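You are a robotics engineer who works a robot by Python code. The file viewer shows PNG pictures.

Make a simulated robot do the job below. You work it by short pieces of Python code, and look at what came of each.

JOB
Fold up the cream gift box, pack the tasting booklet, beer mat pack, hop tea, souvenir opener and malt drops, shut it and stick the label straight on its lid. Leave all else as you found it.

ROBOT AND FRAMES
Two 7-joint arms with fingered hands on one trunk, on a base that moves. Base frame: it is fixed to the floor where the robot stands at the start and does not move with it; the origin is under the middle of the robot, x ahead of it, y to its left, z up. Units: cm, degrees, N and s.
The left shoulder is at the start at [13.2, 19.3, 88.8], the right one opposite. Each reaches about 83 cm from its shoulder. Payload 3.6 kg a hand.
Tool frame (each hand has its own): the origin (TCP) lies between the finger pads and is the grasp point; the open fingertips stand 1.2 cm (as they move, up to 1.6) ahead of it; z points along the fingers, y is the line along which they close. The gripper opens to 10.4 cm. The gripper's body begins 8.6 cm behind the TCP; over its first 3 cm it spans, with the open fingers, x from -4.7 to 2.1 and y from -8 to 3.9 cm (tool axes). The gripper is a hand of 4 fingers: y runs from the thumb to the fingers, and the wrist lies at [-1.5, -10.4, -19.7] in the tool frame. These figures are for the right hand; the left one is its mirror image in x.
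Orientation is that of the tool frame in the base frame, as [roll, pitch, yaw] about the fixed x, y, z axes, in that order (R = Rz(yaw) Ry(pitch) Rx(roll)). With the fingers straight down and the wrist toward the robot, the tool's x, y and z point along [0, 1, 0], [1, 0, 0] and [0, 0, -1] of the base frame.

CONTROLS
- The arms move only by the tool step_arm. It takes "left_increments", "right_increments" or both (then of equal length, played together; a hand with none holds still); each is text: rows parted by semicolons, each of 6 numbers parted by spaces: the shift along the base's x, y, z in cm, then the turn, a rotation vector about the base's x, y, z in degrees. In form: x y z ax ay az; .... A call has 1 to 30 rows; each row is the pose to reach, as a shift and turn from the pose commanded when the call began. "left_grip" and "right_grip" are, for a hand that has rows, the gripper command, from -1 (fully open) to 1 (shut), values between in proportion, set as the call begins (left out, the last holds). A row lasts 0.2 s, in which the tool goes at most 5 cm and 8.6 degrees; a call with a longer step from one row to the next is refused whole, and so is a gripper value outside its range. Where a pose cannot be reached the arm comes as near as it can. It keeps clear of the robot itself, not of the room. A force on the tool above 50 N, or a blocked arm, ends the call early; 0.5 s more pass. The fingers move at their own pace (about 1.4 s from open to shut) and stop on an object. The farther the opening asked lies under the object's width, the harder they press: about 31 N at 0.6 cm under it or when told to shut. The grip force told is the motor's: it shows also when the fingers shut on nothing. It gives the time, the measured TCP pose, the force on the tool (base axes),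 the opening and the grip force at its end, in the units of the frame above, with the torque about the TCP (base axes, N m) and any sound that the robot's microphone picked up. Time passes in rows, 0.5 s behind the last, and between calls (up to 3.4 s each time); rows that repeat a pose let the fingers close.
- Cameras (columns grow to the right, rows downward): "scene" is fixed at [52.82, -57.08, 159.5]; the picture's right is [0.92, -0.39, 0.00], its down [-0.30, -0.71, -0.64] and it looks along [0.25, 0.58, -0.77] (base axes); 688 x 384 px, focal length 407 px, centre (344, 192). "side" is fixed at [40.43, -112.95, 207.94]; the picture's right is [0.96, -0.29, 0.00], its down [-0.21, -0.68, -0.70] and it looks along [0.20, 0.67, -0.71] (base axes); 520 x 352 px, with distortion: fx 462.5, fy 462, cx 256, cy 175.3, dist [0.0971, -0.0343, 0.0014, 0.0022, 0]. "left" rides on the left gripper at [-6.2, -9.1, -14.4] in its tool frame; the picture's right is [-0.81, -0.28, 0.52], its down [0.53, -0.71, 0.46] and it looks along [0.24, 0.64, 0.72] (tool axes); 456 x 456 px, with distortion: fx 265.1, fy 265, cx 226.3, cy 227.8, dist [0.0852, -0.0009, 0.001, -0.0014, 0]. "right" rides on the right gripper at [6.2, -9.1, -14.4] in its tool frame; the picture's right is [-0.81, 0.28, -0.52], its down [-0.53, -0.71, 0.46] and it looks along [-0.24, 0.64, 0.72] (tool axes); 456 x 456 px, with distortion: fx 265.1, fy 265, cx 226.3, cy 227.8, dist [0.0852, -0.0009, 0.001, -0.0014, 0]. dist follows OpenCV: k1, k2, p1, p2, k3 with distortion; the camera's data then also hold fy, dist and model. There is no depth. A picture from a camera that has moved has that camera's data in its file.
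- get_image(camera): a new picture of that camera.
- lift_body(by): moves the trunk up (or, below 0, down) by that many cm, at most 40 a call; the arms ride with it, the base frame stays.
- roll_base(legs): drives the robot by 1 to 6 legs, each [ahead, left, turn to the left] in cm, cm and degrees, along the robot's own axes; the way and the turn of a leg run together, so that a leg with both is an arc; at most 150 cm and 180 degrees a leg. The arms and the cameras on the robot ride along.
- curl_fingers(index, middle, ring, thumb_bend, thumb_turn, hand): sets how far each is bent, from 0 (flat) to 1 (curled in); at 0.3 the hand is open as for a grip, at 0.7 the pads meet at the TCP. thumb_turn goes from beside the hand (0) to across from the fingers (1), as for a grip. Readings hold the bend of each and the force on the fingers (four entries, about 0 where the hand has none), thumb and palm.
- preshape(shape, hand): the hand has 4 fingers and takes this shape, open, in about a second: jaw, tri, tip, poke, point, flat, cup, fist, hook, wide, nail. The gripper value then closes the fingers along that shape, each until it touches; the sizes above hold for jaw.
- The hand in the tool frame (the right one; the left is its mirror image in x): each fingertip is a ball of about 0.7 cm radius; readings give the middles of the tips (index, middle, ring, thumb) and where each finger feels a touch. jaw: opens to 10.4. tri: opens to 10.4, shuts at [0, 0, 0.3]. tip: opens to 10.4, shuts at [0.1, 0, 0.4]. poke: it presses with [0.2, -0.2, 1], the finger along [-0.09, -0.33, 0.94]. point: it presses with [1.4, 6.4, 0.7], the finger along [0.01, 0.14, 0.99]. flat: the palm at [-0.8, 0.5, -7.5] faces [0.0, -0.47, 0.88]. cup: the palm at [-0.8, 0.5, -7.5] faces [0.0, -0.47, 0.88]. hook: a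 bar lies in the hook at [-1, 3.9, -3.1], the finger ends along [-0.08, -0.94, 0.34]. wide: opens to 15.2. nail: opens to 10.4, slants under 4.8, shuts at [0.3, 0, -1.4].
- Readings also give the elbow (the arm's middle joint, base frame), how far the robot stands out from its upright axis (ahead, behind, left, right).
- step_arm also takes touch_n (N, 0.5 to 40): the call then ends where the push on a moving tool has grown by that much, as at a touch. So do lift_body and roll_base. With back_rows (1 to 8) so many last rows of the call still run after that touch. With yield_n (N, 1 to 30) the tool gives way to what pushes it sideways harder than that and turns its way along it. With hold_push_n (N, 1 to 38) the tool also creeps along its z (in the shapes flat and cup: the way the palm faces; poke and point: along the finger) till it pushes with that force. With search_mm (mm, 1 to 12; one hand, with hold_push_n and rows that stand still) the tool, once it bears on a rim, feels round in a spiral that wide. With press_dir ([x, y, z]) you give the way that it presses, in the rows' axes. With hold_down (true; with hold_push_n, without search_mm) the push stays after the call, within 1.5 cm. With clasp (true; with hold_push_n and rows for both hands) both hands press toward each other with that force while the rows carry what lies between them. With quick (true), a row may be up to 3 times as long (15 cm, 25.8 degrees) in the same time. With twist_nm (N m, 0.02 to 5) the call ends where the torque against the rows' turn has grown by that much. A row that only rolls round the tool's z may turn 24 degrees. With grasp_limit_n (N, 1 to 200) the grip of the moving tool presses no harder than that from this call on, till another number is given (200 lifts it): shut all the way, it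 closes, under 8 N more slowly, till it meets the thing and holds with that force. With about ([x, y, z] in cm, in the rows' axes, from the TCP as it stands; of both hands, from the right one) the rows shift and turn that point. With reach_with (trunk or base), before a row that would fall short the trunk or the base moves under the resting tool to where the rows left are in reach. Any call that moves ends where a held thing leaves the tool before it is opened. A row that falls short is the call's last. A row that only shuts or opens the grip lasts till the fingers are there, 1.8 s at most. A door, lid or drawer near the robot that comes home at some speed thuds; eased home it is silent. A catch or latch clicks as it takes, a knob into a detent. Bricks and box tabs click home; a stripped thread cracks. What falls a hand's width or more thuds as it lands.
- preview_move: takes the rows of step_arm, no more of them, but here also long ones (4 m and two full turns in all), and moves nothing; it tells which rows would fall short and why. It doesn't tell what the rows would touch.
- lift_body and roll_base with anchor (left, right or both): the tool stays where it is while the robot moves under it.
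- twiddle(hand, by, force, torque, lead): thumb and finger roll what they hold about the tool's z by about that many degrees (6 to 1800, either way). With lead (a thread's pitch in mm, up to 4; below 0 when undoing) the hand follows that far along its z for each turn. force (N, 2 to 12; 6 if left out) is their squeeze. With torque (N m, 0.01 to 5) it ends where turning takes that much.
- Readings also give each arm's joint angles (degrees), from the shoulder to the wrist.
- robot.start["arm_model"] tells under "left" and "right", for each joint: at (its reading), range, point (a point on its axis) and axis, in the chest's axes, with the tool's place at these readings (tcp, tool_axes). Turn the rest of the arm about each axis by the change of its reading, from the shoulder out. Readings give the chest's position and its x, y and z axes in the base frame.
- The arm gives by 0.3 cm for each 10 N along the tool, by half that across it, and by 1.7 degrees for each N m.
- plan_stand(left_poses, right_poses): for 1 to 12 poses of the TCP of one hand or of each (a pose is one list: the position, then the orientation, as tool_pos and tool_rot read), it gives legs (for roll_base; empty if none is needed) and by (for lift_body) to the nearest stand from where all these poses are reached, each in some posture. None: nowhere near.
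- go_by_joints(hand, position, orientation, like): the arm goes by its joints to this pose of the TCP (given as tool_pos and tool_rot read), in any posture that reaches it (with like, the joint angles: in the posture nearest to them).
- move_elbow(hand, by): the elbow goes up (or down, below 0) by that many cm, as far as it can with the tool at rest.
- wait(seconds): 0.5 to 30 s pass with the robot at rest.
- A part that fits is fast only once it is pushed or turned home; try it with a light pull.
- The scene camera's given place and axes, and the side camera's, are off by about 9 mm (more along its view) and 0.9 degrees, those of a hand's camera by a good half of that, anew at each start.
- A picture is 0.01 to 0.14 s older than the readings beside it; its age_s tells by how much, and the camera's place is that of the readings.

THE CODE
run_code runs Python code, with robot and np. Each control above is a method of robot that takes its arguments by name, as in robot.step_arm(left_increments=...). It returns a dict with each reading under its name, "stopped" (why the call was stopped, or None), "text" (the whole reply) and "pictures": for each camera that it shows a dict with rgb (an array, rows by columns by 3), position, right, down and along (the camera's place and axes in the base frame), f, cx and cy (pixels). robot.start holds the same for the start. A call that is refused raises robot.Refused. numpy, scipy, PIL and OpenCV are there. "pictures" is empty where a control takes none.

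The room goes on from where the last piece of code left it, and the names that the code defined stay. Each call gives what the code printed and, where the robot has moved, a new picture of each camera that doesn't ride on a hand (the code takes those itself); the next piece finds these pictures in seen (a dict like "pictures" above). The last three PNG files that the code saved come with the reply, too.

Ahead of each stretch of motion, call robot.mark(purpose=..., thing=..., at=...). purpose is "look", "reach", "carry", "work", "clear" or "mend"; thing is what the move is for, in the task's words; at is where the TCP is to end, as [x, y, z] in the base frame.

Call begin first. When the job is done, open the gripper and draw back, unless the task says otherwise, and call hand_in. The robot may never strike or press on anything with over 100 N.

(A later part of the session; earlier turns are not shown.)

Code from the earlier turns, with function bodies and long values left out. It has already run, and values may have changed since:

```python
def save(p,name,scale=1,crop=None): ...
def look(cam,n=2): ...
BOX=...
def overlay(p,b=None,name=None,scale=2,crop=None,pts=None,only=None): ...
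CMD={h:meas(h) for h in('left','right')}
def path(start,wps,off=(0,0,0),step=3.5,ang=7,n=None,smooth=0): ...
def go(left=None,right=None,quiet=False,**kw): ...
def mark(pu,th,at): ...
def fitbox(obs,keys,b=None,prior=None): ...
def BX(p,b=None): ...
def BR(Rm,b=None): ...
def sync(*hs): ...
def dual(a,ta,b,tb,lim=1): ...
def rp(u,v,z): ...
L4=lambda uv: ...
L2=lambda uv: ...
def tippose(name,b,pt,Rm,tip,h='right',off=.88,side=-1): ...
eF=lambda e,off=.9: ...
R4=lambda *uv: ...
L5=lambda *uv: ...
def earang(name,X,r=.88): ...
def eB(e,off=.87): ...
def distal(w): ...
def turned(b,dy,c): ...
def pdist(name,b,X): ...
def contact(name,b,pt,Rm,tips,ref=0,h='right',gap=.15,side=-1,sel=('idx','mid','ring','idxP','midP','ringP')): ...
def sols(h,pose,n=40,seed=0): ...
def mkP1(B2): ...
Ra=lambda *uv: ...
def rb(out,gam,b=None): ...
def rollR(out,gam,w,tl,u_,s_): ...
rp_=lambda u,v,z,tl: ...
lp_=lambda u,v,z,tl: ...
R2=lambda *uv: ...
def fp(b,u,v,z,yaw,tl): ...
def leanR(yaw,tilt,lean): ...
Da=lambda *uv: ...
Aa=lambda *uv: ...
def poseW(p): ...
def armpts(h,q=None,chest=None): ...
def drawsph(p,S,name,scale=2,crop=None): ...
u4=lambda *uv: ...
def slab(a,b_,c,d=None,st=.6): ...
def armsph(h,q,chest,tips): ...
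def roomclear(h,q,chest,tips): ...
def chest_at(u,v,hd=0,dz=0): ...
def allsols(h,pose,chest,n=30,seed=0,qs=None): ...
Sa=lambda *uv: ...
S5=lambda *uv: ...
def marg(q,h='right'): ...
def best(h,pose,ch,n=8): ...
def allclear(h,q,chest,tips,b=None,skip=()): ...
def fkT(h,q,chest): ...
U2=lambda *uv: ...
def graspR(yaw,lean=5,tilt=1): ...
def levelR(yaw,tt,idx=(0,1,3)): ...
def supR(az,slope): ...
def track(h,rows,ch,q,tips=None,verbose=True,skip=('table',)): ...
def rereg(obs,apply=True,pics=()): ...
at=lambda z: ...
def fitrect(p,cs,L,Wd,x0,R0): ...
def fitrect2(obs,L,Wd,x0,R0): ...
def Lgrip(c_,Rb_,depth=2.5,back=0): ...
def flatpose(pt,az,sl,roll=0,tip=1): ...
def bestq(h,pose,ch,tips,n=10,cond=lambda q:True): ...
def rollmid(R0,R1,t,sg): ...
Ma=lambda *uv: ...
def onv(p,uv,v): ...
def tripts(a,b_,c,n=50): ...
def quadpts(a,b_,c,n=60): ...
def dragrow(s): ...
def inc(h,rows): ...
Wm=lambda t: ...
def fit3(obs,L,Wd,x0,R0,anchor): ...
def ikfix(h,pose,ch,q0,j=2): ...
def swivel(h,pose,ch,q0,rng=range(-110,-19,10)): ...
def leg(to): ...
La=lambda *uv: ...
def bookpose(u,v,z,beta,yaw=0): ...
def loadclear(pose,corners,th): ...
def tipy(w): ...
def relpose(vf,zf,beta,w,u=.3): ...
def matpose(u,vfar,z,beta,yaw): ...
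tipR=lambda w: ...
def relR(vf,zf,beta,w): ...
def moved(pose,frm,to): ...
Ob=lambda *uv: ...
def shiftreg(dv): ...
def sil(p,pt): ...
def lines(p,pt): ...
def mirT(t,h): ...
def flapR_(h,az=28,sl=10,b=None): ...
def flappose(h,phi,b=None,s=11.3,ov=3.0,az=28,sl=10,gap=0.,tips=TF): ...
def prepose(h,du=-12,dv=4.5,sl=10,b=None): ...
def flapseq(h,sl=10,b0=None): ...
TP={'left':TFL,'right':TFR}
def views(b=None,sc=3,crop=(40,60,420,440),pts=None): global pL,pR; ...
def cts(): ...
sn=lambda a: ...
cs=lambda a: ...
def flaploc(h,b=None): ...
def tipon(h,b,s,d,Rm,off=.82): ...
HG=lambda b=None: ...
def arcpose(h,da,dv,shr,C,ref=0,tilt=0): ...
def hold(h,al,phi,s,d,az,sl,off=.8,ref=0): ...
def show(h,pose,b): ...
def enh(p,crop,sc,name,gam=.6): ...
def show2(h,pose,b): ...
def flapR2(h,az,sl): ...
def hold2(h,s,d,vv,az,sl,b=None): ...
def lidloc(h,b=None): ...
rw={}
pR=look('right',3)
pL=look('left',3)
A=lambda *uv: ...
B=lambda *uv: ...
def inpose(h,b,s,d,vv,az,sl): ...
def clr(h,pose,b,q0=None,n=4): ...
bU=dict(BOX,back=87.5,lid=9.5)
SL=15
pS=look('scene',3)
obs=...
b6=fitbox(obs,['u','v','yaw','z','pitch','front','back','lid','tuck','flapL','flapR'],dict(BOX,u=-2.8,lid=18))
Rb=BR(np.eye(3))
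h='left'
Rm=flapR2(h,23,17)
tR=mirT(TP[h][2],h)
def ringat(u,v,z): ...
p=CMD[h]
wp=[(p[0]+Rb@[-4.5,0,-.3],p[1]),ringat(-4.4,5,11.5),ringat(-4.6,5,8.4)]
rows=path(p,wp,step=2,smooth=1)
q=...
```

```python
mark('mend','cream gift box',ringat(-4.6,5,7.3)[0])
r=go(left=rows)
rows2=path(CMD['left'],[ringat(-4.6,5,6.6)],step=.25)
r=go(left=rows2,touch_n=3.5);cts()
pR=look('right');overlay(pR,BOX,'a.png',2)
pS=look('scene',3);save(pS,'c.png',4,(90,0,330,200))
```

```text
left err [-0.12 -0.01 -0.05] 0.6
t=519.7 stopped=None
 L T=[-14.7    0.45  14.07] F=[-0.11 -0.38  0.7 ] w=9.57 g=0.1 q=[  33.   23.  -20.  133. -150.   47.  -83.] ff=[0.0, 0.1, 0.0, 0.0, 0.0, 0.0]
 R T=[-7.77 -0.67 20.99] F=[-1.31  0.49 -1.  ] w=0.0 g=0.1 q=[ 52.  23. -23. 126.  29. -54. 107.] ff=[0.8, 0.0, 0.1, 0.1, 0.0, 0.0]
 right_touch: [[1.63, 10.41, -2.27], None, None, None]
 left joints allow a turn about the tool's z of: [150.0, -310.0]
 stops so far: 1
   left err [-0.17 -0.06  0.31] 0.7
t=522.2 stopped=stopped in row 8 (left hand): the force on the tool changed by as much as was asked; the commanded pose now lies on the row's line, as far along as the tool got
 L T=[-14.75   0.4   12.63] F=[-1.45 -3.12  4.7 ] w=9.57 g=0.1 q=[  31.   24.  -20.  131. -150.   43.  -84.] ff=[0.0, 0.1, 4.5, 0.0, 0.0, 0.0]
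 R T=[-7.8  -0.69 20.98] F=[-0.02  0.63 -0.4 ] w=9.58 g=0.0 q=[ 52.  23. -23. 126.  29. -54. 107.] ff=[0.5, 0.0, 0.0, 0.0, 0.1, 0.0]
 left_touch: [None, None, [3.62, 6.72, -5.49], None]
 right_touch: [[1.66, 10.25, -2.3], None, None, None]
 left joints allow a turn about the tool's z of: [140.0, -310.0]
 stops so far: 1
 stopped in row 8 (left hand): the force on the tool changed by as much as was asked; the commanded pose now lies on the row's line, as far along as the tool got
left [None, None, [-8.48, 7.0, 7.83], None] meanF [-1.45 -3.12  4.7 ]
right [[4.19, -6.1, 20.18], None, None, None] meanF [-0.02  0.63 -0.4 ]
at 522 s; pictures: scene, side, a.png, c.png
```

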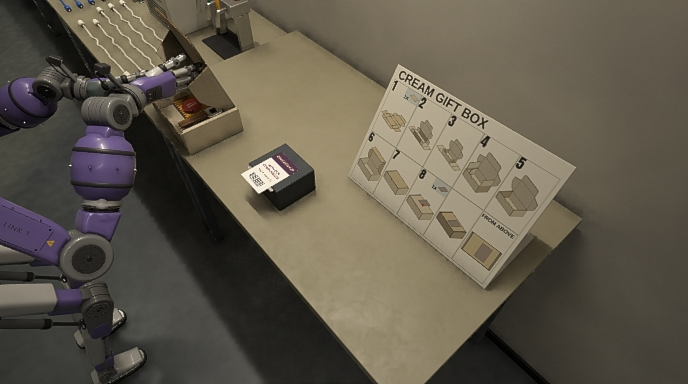

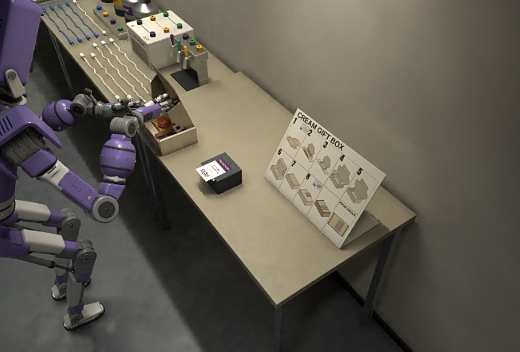

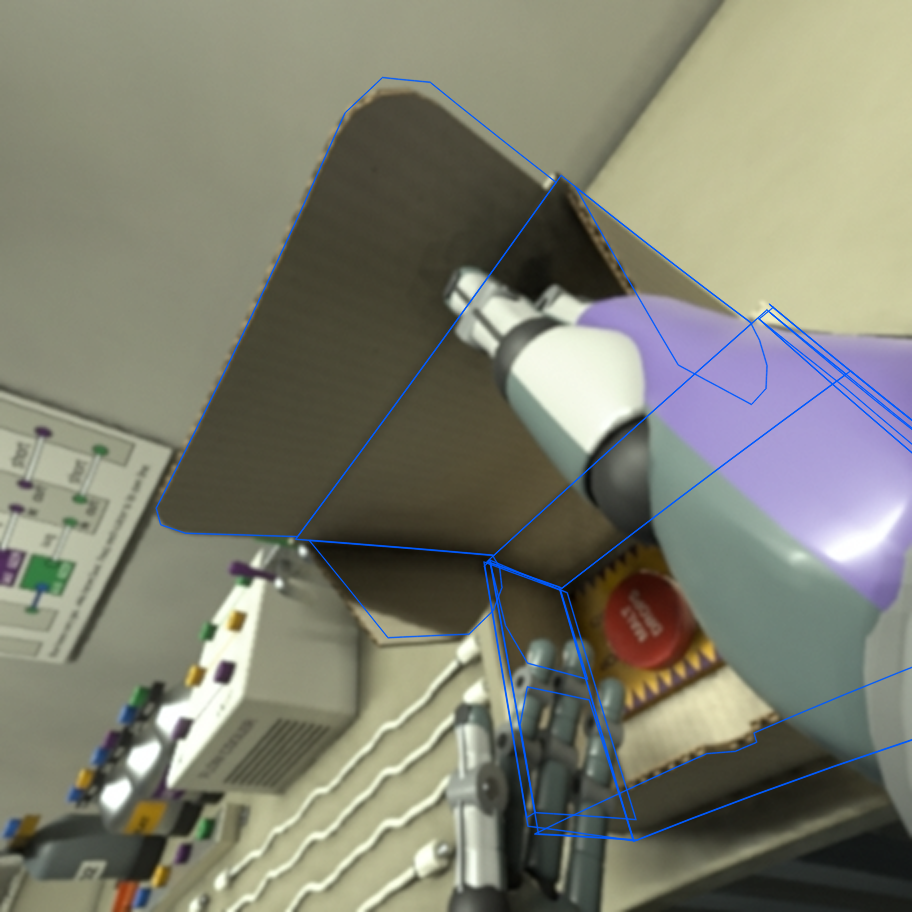

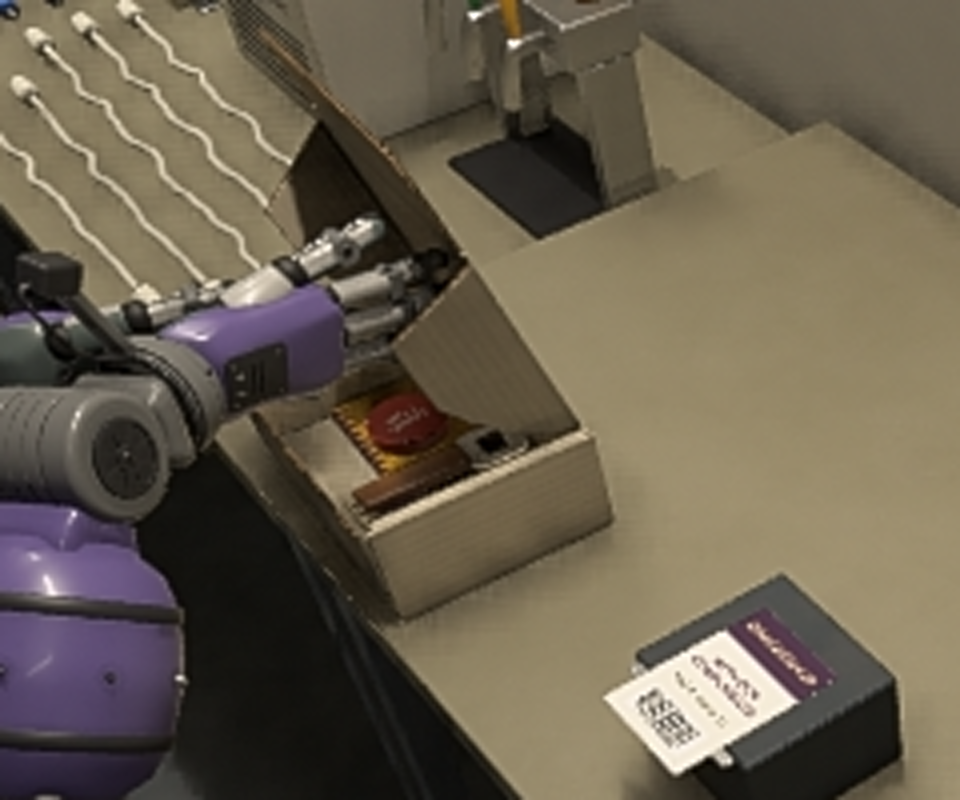

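```python
h='right';bU=dict(BOX,back=88.5,lid=5.5)
mark('mend','side flaps of the cream gift box lid',inpose('right',bU,10,1.0,9.7,42,SL)[0])
rows=path(CMD[h],[inpose(h,bU,10,1.0,6.3,24,SL)],n=7)
r=go(right=rows+rows[-1:]*3);cts()
pR=look('right');overlay(pR,bU,'a.png',2);pL=look('left');overlay(pL,bU,'b.png',2)
pS=look('scene',3);save(pS,'c.png',4,(90,0,330,200))
```

```text
right err [0.11 0.05 0.05] 0.3
t=524.7 stopped=None
 L T=[-14.72   0.42  12.65] F=[-0.15 -1.21  3.  ] w=9.57 g=0.1 q=[  32.   24.  -20.  131. -149.   44.  -84.] ff=[0.0, 0.0, 3.2, 0.0, 0.1, 0.0]
 R T=[-5.05 -1.32 21.23] F=[-0.82  0.76  0.4 ] w=9.58 g=0.0 q=[ 56.  23. -23. 120.  34. -52. 104.] ff=[0.1, 0.8, 0.1, 0.0, 0.0, 0.1]
 left_mean force: [0.52, 0.86, 3.37]
 left_touch: [None, None, [3.77, 6.7, -5.37], None]
 right_mean force: [-0.98, 0.0, 0.04]
 right_touch: [None, [-0.85, 11.4, -1.77], None, None]
 right joints allow a turn about the tool's z of: [110.0, -360.0]
 stops so far: 1
left [None, None, [-8.49, 6.92, 7.71], None] meanF [0.74 0.68 3.37]
right [None, [7.57, -6.31, 17.7], None, None] meanF [-0.94  0.28  0.04]
at 525 s; pictures: scene, side, a.png, b.png, c.png
```

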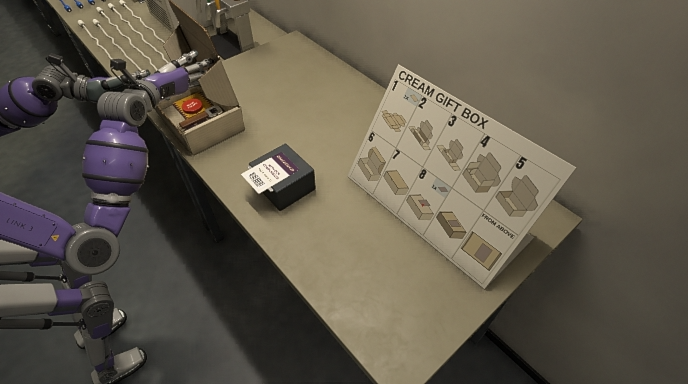

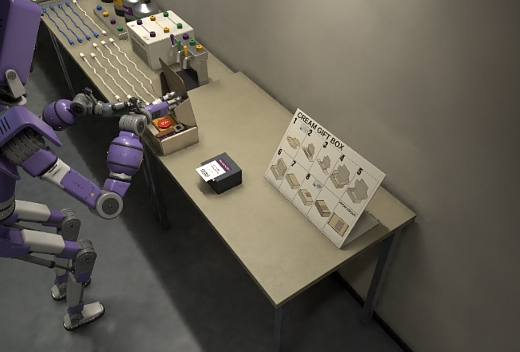

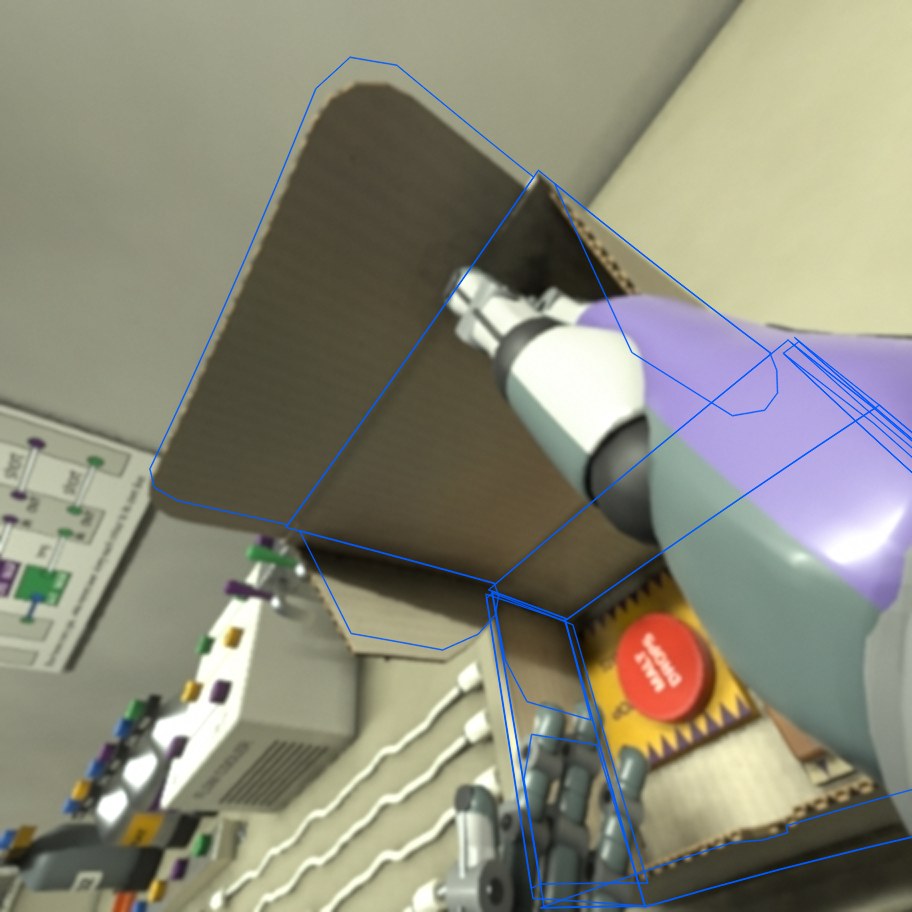

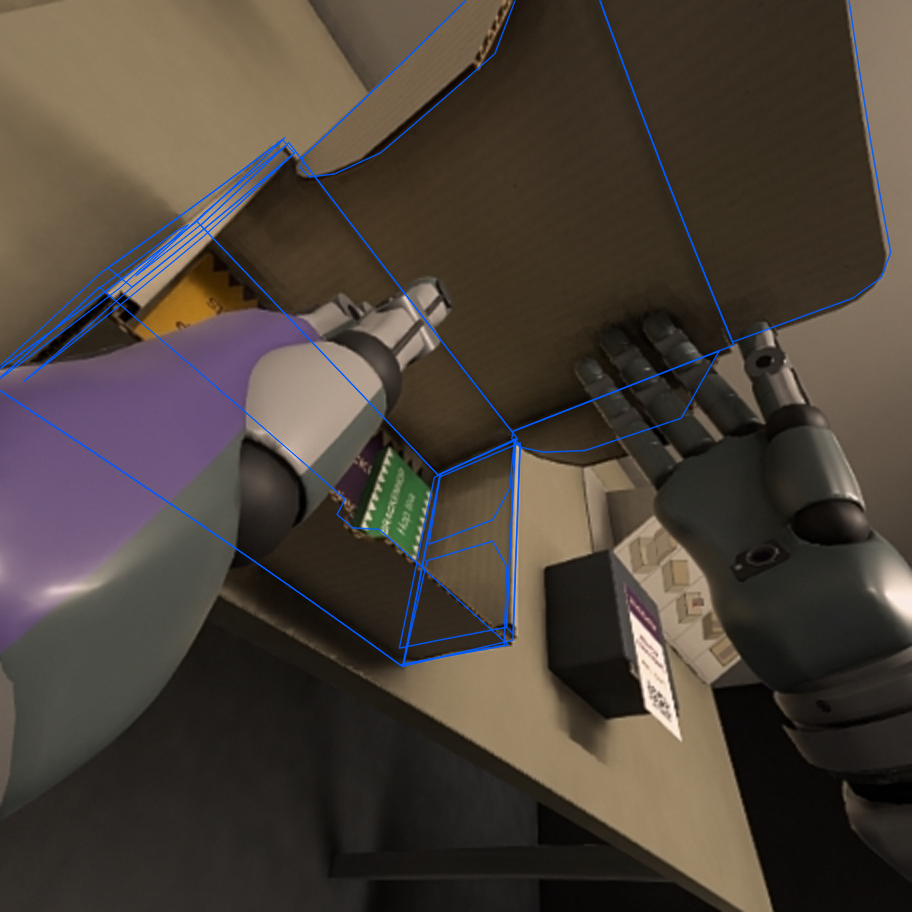

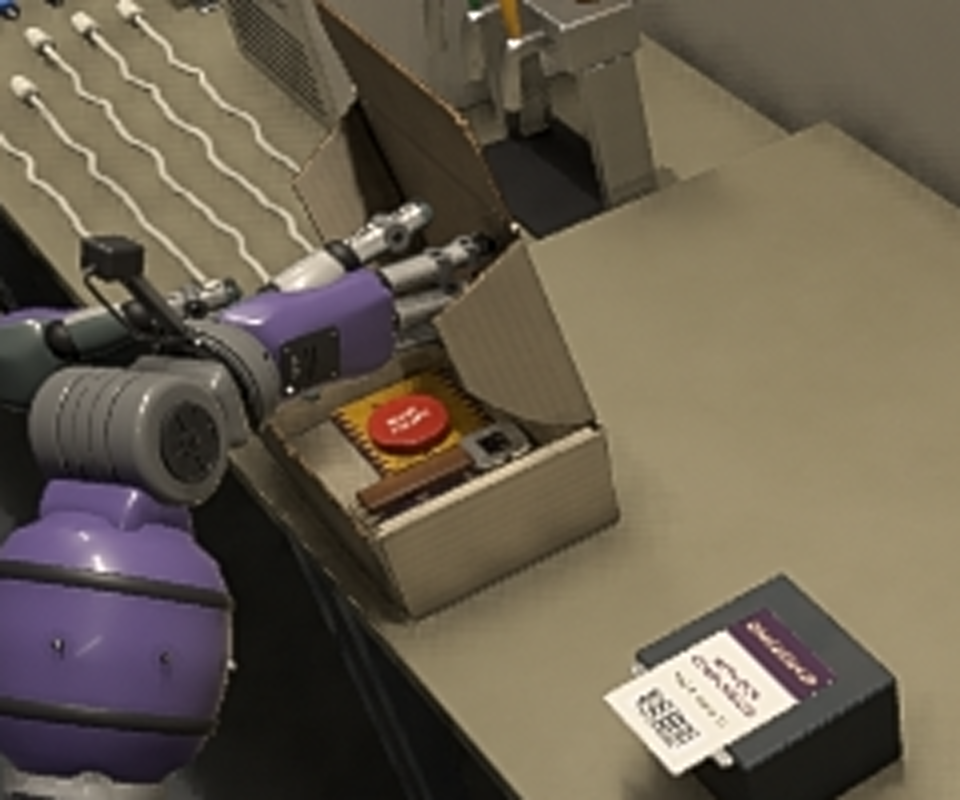

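```python
obs=[(pL,'lid',(31.2,-10.95),U2(733,343)),(pL,'lid',(15.8,-10.95),U2(512,434)),(pL,'lid',(15.8,10.95),U2(291,156)),(pL,'front',(-15.75,-11.8),U2(511,645)),(pL,'base',(-8.13,-12.05),U2(406,664)),(pL,'base',(8,-11.2),U2(437,474)),(pL,'flapL',(22.6,17.9),U2(476,66)),(pL,'flapR',(22.6,-17.9),U2(587,466)),(pL,'s1L',(-7.75,20.2),U2(128,300)),
(pR,'lid',(31.2,-10.95),U2(537,175)),(pR,'lid',(31.2,10.95),U2(290,538)),(pR,'flapL',(28.05,17.9),U2(356,654)),(pR,'flapL',(22.6,17.9),U2(446,661)),(pR,'base',(8,11.2),U2(571,625)),(pR,'front',(-15.75,-1.1),U2(787,822))]
b7=fitbox(obs,['u','v','yaw','z','front','back','lid','flapL','flapR'],bU,prior={'back':(89,.7)})
print(180-b7['back']-b7['lid'])
```

```text
{'u': -2.8, 'v': -0.2, 'yaw': -1.5, 'z': -0.0, 'front': 88.4, 'back': 88.9, 'lid': 6.0, 'flapL': 103.0, 'flapR': 95.7} res [ -0.1   0.9  -0.8  -2.6   2.1   1.4   0.3  -1.7   0.4   0.6  -2.4  -2.8 -50.8  46.2   1.9  -0.7  -2.7  -2.2   0.2  -0.4  -3.4   0.7  -1.8  -3.   -0.5   0.4
   1.2  -0.8   4.6  -0.1  -0.1]
85.04650367642601
at 525 s; pictures: none, as the robot has not moved
```

```python
BOX.update(u=-2.65,v=-0.15,yaw=-1.6,front=88,back=89,lid=5.7,flapL=103,flapR=96);Rb=BR(np.eye(3));bU=dict(BOX)
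h='right';print(lidloc(h))
d0=lidloc(h)[1][1]
rows=path(CMD[h],[inpose(h,bU,10,d0+.1,7.6,28,SL),inpose(h,bU,10,d0+.1,8.8,34,SL),inpose(h,bU,10,d0+.1,9.4,39,SL),inpose(h,bU,10,d0+.1,9.5,42,SL)],n=11)
r=go(right=rows+rows[-1:]*3,touch_n=4.5);cts()
pR=look('right');overlay(pR,dict(bU,flapR=52),'a.png',2);pL=look('left');overlay(pL,dict(bU,flapR=52),'b.png',2)
pS=look('scene',3);save(pS,'c.png',4,(90,0,330,200))
```

```text
[[12.65  1.22  6.48]
 [10.12  0.99  6.3 ]
 [ 8.48  2.49  6.52]
 [16.74  4.39  7.53]]
   right err [-0.03  0.04  0.28] 0.3
t=528.2 stopped=None
 L T=[-14.71   0.43  12.64] F=[-1.16 -0.39  4.  ] w=9.57 g=0.0 q=[  32.   24.  -20.  131. -149.   44.  -84.] ff=[0.1, 0.0, 3.9, 0.1, 0.0, 0.0]
 R T=[-6.57 -7.88 21.69] F=[-1.17 -0.07  1.  ] w=9.58 g=0.0 q=[ 59.  39. -20. 106.  90. -43.  66.] ff=[1.0, 0.1, 0.0, 0.0, 0.0, 0.0]
 left_mean force: [0.1, -1.21, 3.86]
 left_touch: [None, None, [3.85, 6.7, -5.42], None]
 right_mean force: [-1.27, 0.81, 0.37]
 right_touch: [[1.21, 7.71, -5.6], None, None, None]
 right joints allow a turn about the tool's z of: [140.0, -130.0]
 stops so far: 1
left [None, None, [-8.33, 7.31, 7.62], None] meanF [-0.25 -1.19  3.86]
right [[4.2, -13.23, 20.82], None, None, None] meanF [-0.99  1.14  0.37]
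at 528 s; pictures: scene, side, a.png, b.png, c.png
```

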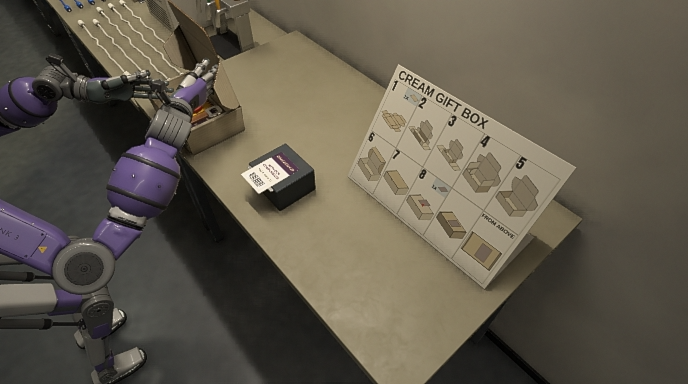

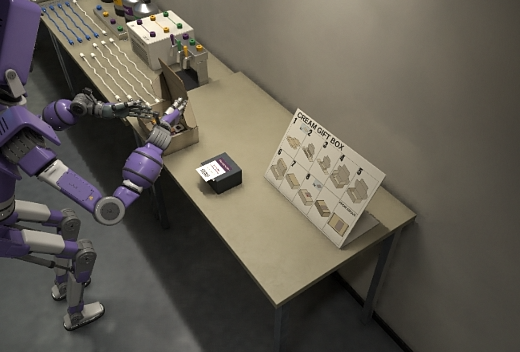

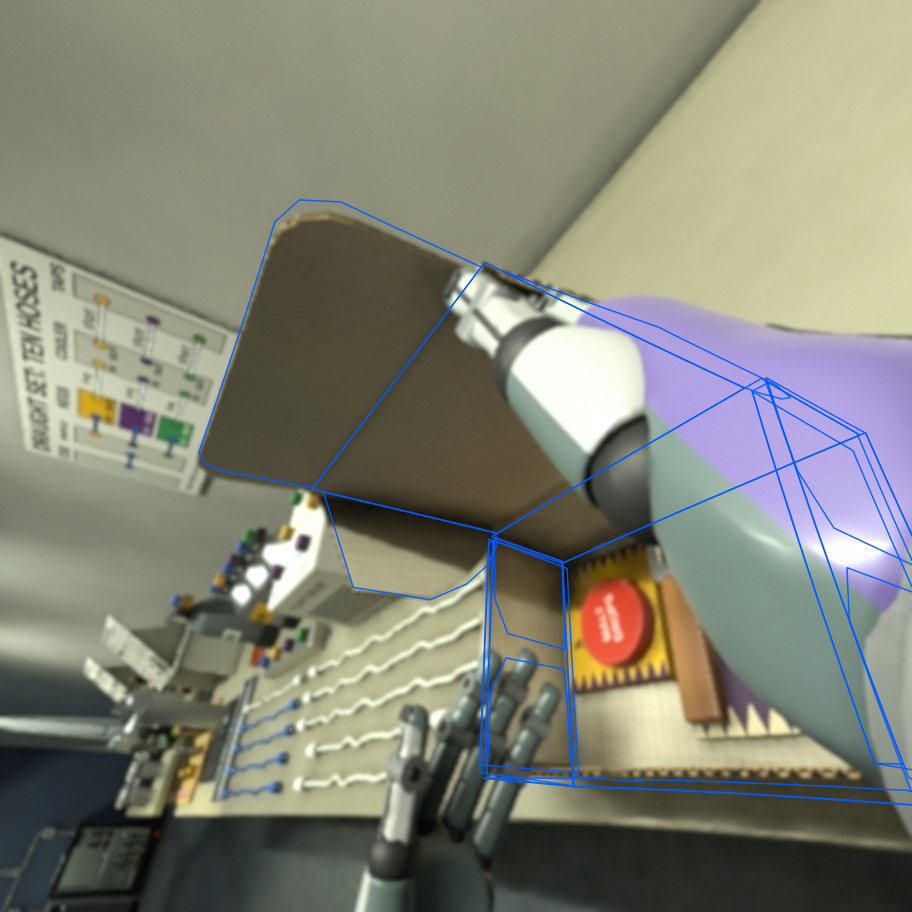

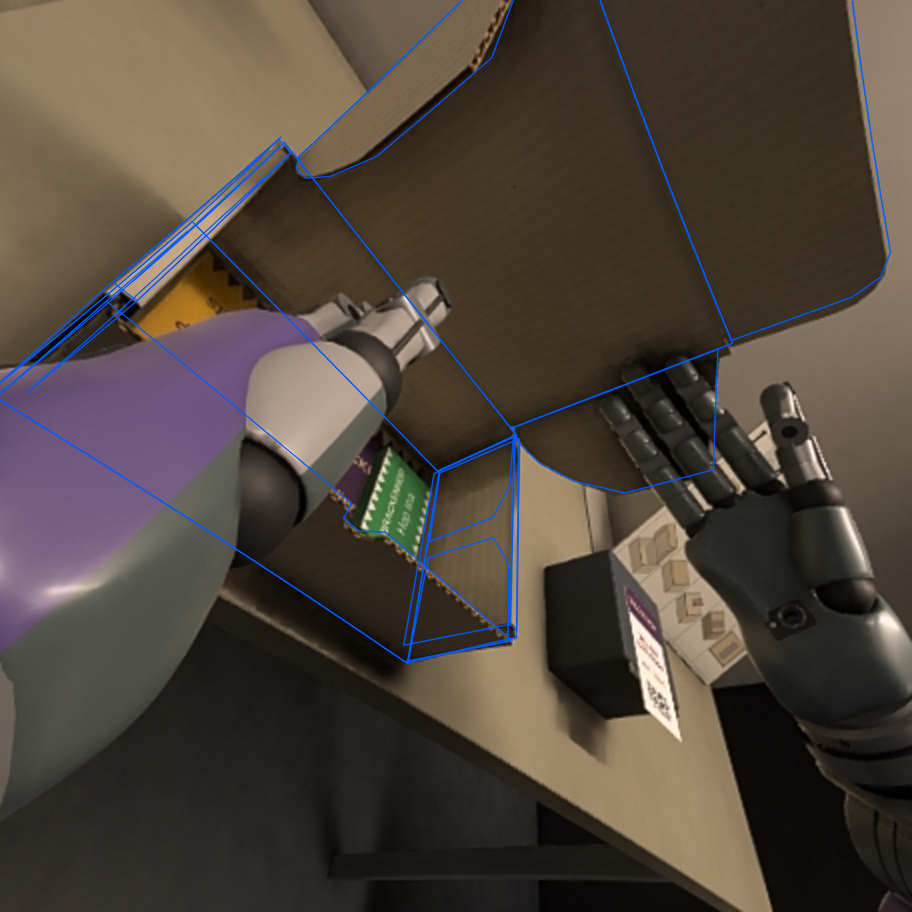

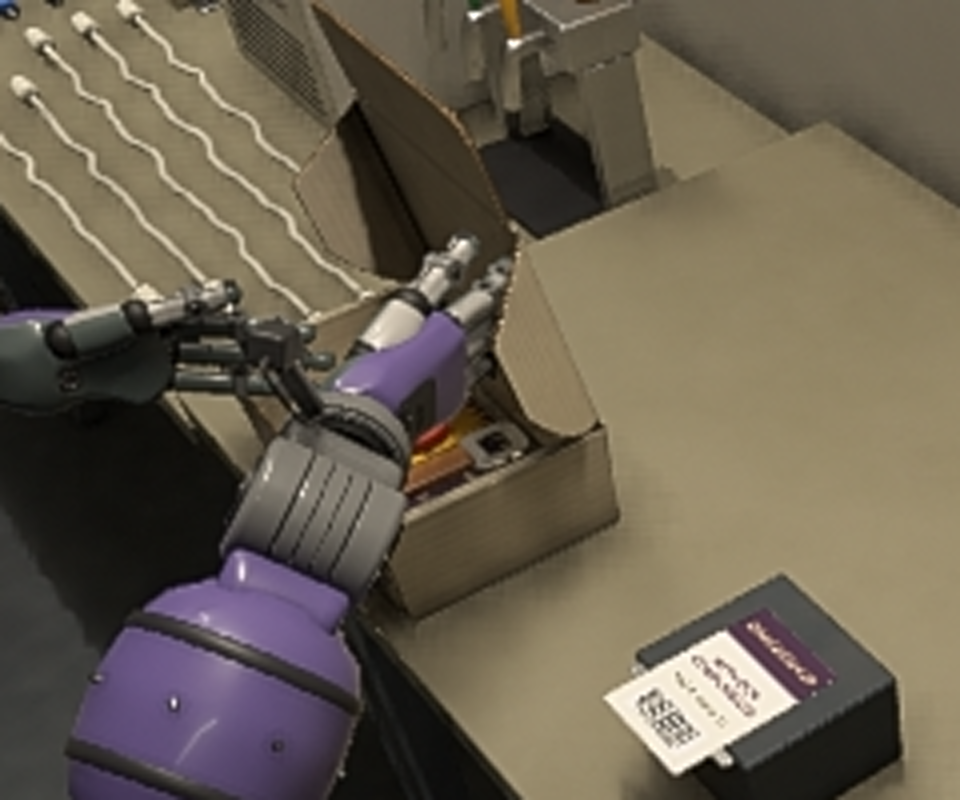

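```python
h='right'
rows=path(CMD[h],[inpose(h,bU,10,d0+.1,8.5,33,SL),inpose(h,bU,10,d0+.3,7.3,27,SL),inpose(h,bU,10,d0+1.8,7.0,26,SL)],n=7)
r=go(right=rows+rows[-1:]*3);cts()
pR=look('right');overlay(pR,dict(bU,flapR=75),'a.png',2);pL=look('left');overlay(pL,dict(bU,flapR=75),'b.png',2)
pS=look('scene',3);save(pS,'c.png',4,(90,0,330,200))
```

```text
right err [ 0.09  0.04 -0.03] 0.4
t=530.7 stopped=None
 L T=[-14.58   0.56  12.48] F=[-0.09  0.76  4.9 ] w=9.57 g=0.0 q=[  32.   24.  -20.  131. -149.   44.  -84.] ff=[0.1, 0.1, 4.0, 0.0, 0.0, 0.0]
 R T=[-7.16 -2.47 21.02] F=[ 0.16 -0.15 -0.1 ] w=0.01 g=0.1 q=[ 55.  31. -24. 123.  41. -47. 104.] ff=[0.1, 0.1, 0.0, 0.0, 0.0, 0.0]
 left_mean force: [0.07, -1.39, 4.55]
 left_touch: [None, None, [3.8, 6.81, -5.42], None]
 right_mean force: [-0.06, 0.01, 0.09]
 right joints allow a turn about the tool's z of: [110.0, -360.0]
 stops so far: 1
left [None, None, [-8.09, 7.49, 7.5], None] meanF [-0.33 -1.35  4.55]
right [] meanF [-0.05  0.03  0.09]
at 531 s; pictures: scene, side, a.png, b.png, c.png
```

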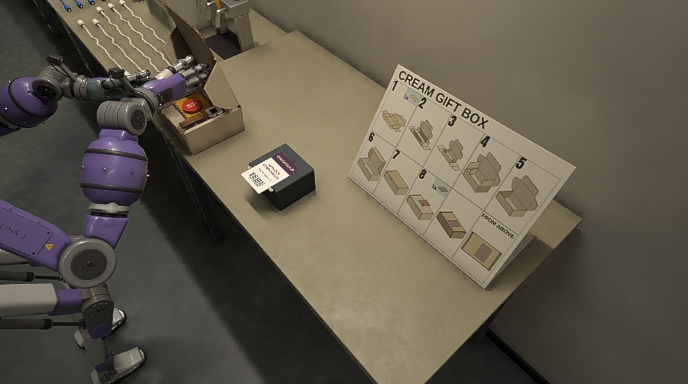

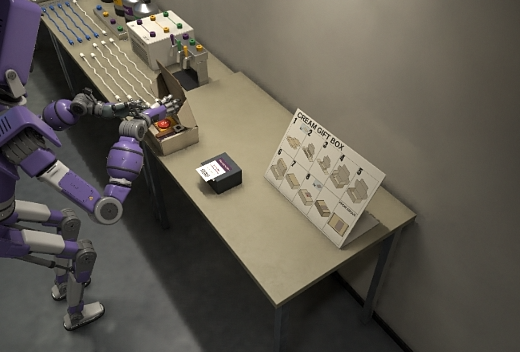

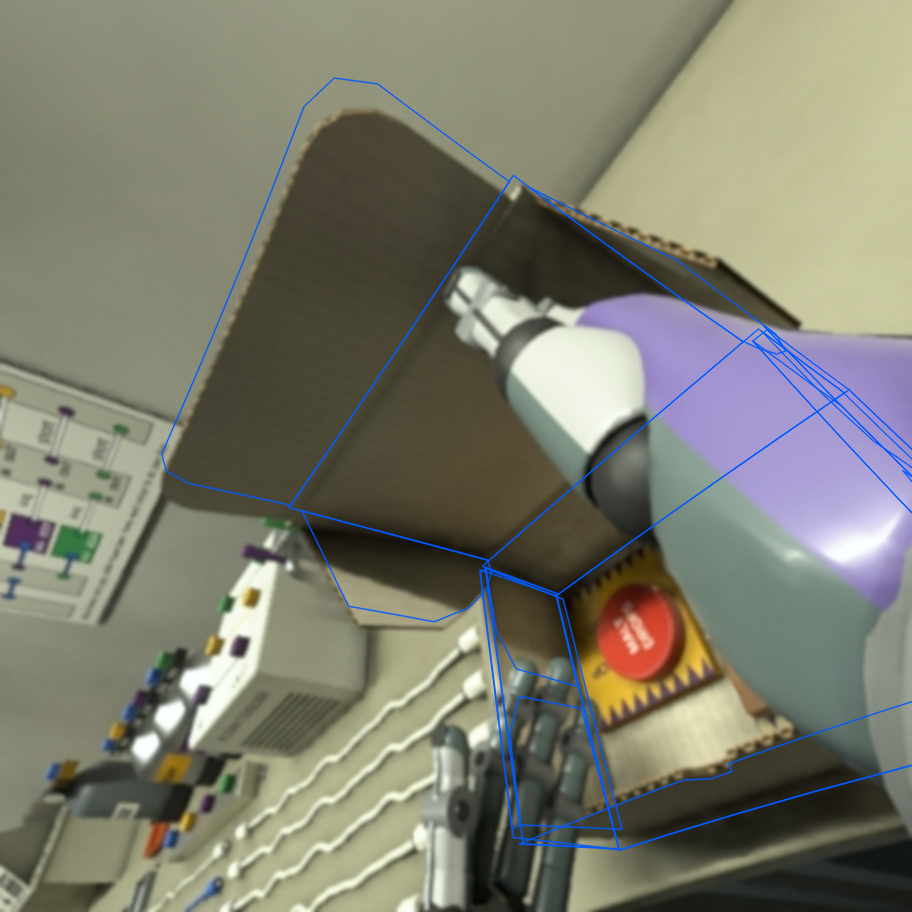

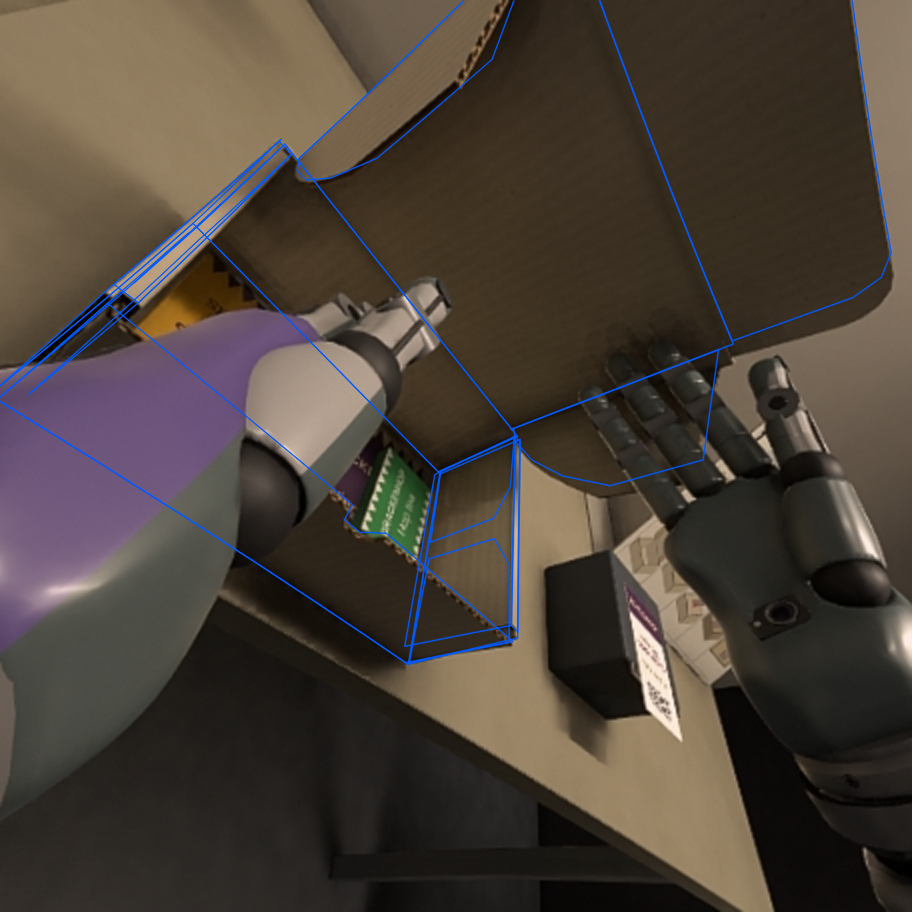

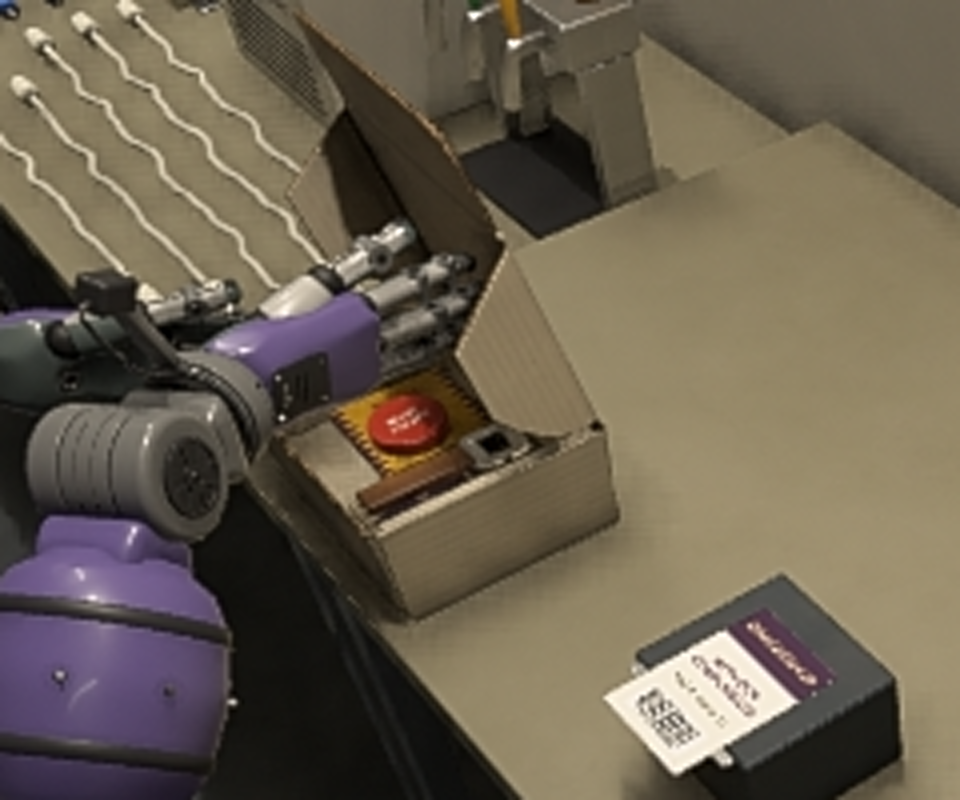

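```python
BOX.update(lid=10.5,flapR=67,flapL=103)
sync('left')
def ringat(h,u,v,z):
    Rm=flapR2(h,23,17);return BX([u,v,z])-Rm@mirT(TP[h][2],h),Rm
pl=CMD['left'];pr=CMD['right']
rw['left']=path(pl,[(pl[0]+[0,0,3.5],pl[1]),inpose('left',BOX,9.4,7.5,5.8,23,SL),inpose('left',BOX,10,1.9,5.9,23.5,SL)],step=2,smooth=1,n=8)
rw['right']=path(pr,[(pr[0]+Rb@[-4.8,.6,-.3],pr[1]),ringat('right',-4.4,-5,11.3),ringat('right',-4.6,-5,8.1)],step=2,smooth=1,n=8)
for h in rw:
    q=None
    for x in rw[h]:q=clr(h,x,BOX,q,3)
dual(rw['left'],TP['left'],rw['right'],TP['right'],lim=2)
```

```text
l [-14.6   0.6  14.1] [  33.   24.  -19.  133. -149.   47.  -83.]  [(1.1, 'front', 'ringP'), (3.7, 's1L', 'ringP'), (3.7, 's2L', 'ringP')]
l [-14.4   0.6  15.6] [  35.   24.  -19.  134. -149.   50.  -82.]  [(2.7, 'front', 'ringP'), (4.5, 'flapL', 'idx'), (4.5, 's1L', 'ringP')]
l [-13.7   0.7  17.1] [  37.   23.  -19.  135. -149.   52.  -81.]  [(3.9, 'flapL', 'idx'), (4.2, 'front', 'ringP'), (5.4, 's1L', 'ringP')]
l [-12.7   0.8  18.3] [  40.   22.  -18.  134. -149.   54.  -80.]  [(3.1, 'flapL', 'idx'), (5.6, 'front', 'ringP'), (6.3, 's1L', 'ringP')]
l [-11.5   0.8  19.2] [  43.   21.  -18.  132. -149.   55.  -80.]  [(2.4, 'flapL', 'idx'), (6.0, 'lid', 'idx'), (6.8, 'front', 'ringP')]
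l [-10.    0.9  19.8] [  46.   21.  -18.  130. -147.   55.  -80.]  [(1.9, 'flapL', 'mid'), (4.4, 'lid', 'idx'), (5.4, 'tuck', 'idx')]
l [-8.4  0.9 20.3] [  49.   21.  -18.  127. -146.   55.  -81.]  [(1.1, 'flapL', 'midP'), (2.8, 'lid', 'idx'), (4.0, 'tuck', 'idx')]
l [-6.8  0.9 20.7] [  52.   21.  -19.  123. -144.   54.  -81.]  [(0.4, 'flapL', 'midP'), (1.1, 'lid', 'idx'), (2.8, 'tuck', 'idx')]
r [-8.9 -2.3 21. ] [ 52.  32. -23. 126.  39. -48. 106.]  [(2.9, 'lid', 'mid'), (3.7, 'tuck', 'idx'), (3.9, 'flapR', 'idxP')]
r [-10.5  -2.   20.8] [ 50.  32. -22. 130.  37. -49. 107.]  [(4.5, 'lid', 'mid'), (4.8, 'flapR', 'idx'), (5.1, 'tuck', 'idx')]
r [-11.8  -1.7  20.4] [ 47.  32. -22. 132.  35. -49. 108.]  [(5.7, 'flapR', 'idx'), (5.9, 'lid', 'mid'), (6.5, 'tuck', 'idx')]
r [-12.8  -1.1  19.4] [ 45.  30. -23. 134.  31. -51. 109.]  [(6.5, 'flapR', 'idx'), (6.7, 'front', 'ringP'), (7.1, 's1R', 'ringP')]
r [-13.6  -0.4  18.1] [ 42.  28. -24. 135.  27. -51. 110.]  [(5.3, 'front', 'ringP'), (6.3, 's1R', 'ringP'), (6.3, 's2R', 'ringP')]
r [-14.2   0.1  16.8] [ 40.  27. -25. 136.  24. -51. 110.]  [(3.8, 'front', 'ring'), (5.5, 's1R', 'ringP'), (5.5, 's2R', 'ringP')]
r [-14.4   0.3  15.2] [ 37.  27. -25. 135.  22. -48. 109.]  [(2.2, 'front', 'ring'), (4.7, 's1R', 'ringP'), (4.7, 's2R', 'ringP')]
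r [-14.5   0.3  13.6] [ 35.  27. -26. 133.  22. -45. 108.]  [(0.6, 'front', 'ring'), (4.0, 's1R', 'ringP'), (4.0, 's2R', 'ringP')]
at 531 s; pictures: none, as the robot has not moved
```

```python
r=go(**rw)
rows2=path(CMD['right'],[ringat('right',-4.6,-5,6.5)],step=.25)
r=go(right=rows2,touch_n=3.5);cts()
pR=look('right');overlay(pR,BOX,'a.png',2);pL=look('left');overlay(pL,BOX,'b.png',2)
print(lidloc('left'))
```

```text
left err [ 0.05 -0.07  0.15] 0.8
   right err [0.12 0.12 0.02] 0.5
t=532.7 stopped=None
 L T=[-6.77  0.81 20.86] F=[-0.59 -0.24  0.3 ] w=9.57 g=0.0 q=[  52.   21.  -19.  123. -144.   54.  -81.] ff=[0.0, 0.1, 0.0, 0.0, 0.1, 0.1]
 R T=[-14.41   0.44  13.63] F=[ 0.09  1.02 -0.1 ] w=0.01 g=0.1 q=[ 35.  26. -26. 132.  22. -45. 108.] ff=[0.0, 0.0, 0.1, 0.1, 0.1, 0.0]
 left joints allow a turn about the tool's z of: [160.0, -310.0]
 right joints allow a turn about the tool's z of: [100.0, -350.0]
 stops so far: 1
   right err [0.09 0.08 0.56] 0.5
t=534.6 stopped=stopped in row 7 (right hand): the force on the tool changed by as much as was asked; the commanded pose now lies on the row's line, as far along as the tool got
 L T=[-6.8   0.82 20.89] F=[0.16 0.89 0.8 ] w=9.57 g=0.1 q=[  52.   21.  -19.  123. -144.   54.  -81.] ff=[0.0, 0.1, 0.0, 0.0, 0.0, 0.0]
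 R T=[-14.44   0.4   12.57] F=[0.62 1.38 3.2 ] w=0.01 g=0.1 q=[ 35.  27. -27. 131.  21. -42. 108.] ff=[0.1, 0.0, 2.9, 0.0, 0.0, 0.0]
 right_touch: [None, None, [-3.79, 6.87, -5.35], None]
 right joints allow a turn about the tool's z of: [110.0, -360.0]
 stops so far: 1
 stopped in row 7 (right hand): the force on the tool changed by as much as was asked; the commanded pose now lies on the row's line, as far along as the tool got
left [] meanF [0.16 0.89 0.8 ]
right [None, None, [-8.08, -6.91, 7.54], None] meanF [0.62 1.38 3.2 ]
[[12.37  1.94  5.99]
 [10.07  1.83  5.66]
 [ 8.4   3.72  5.82]
 [16.92  4.62  7.04]]
at 535 s; pictures: scene, side, a.png, b.png
```

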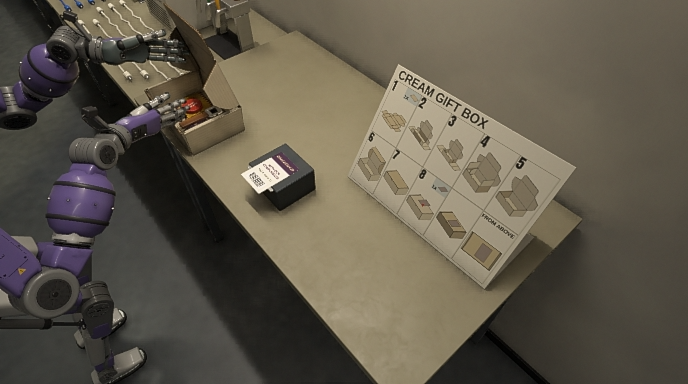

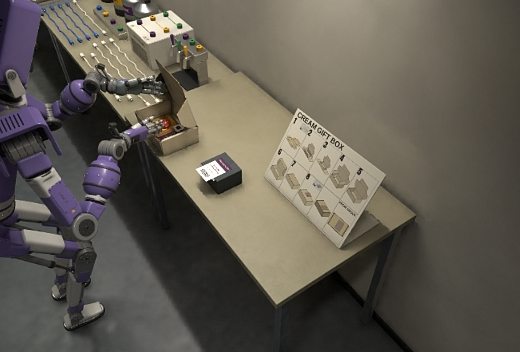

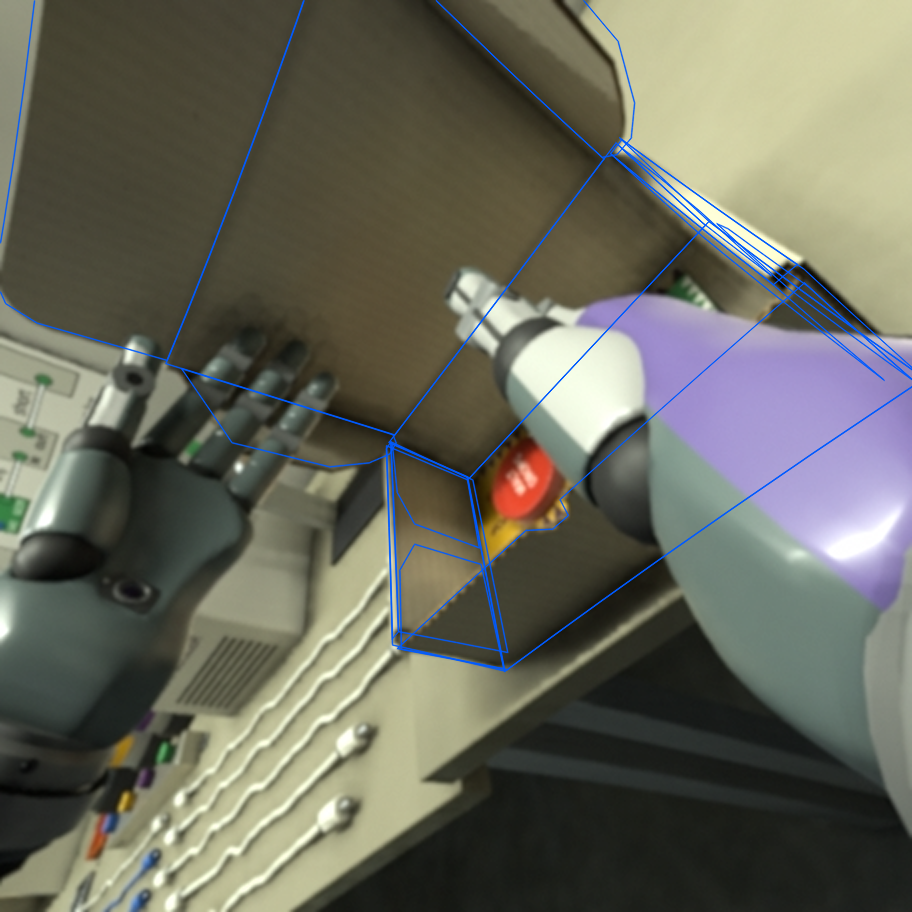

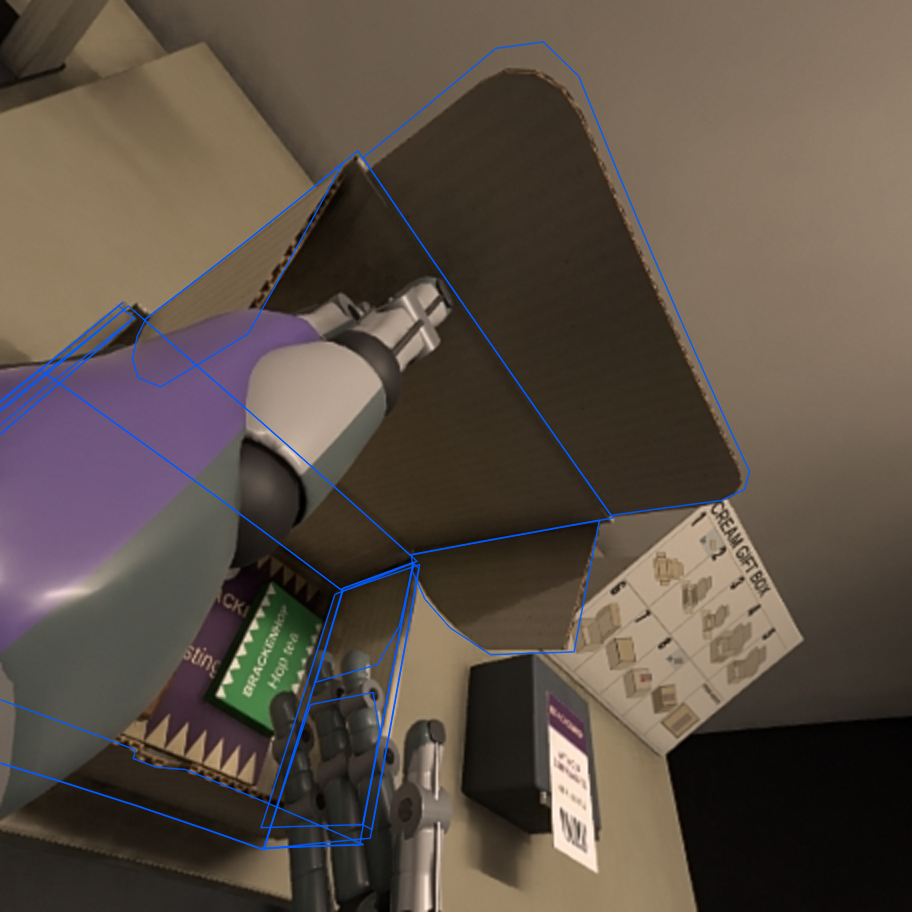

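```python
h='left';bU=dict(BOX,lid=5.7)
rows=path(CMD[h],[inpose(h,bU,10,.8,6.3,24,SL)],n=5)
rows+=path(rows[-1],[inpose(h,bU,10,.85,7.6,28,SL),inpose(h,bU,10,.85,8.8,34,SL),inpose(h,bU,10,.9,9.4,39,SL),inpose(h,bU,10,.9,9.6,42,SL)],n=11)
r=go(left=rows+rows[-1:]*2,touch_n=4.5);cts()
pR=look('right');overlay(pR,dict(bU,flapL=52,flapR=71),'a.png',2);pL=look('left');overlay(pL,dict(bU,flapL=52,flapR=71),'b.png',2)
pS=look('scene',3);save(pS,'c.png',4,(90,0,330,200))
```

```text
left err [-0.1  -0.05  0.15] 0.6
t=539.9 stopped=None
 L T=[-5.96  7.79 21.48] F=[-0.28 -0.96  0.6 ] w=0.0 g=0.1 q=[  57.   34.  -13.  105.  -92.   50. -116.] ff=[1.3, 0.1, 0.0, 0.0, 0.0, 0.1]
 R T=[-14.4    0.41  12.57] F=[-0.08  1.48  3.3 ] w=0.01 g=0.2 q=[ 35.  27. -27. 131.  21. -43. 108.] ff=[0.0, 0.0, 3.4, 0.0, 0.0, 0.1]
 left_mean force: [-0.73, -1.0, 0.5]
 left_touch: [[-1.13, 7.21, -5.86], None, None, None]
 right_mean force: [0.6, 0.2, 3.06]
 right_touch: [None, None, [-3.76, 6.89, -5.31], None]
 left joints allow a turn about the tool's z of: [30.0, -130.0]
 stops so far: 1
left [[3.89, 13.47, 20.56], None, None, None] meanF [-0.98 -0.75  0.5 ]
right [None, None, [-8.05, -6.9, 7.55], None] meanF [0.63 0.02 3.06]
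at 540 s; pictures: scene, side, a.png, b.png, c.png
```

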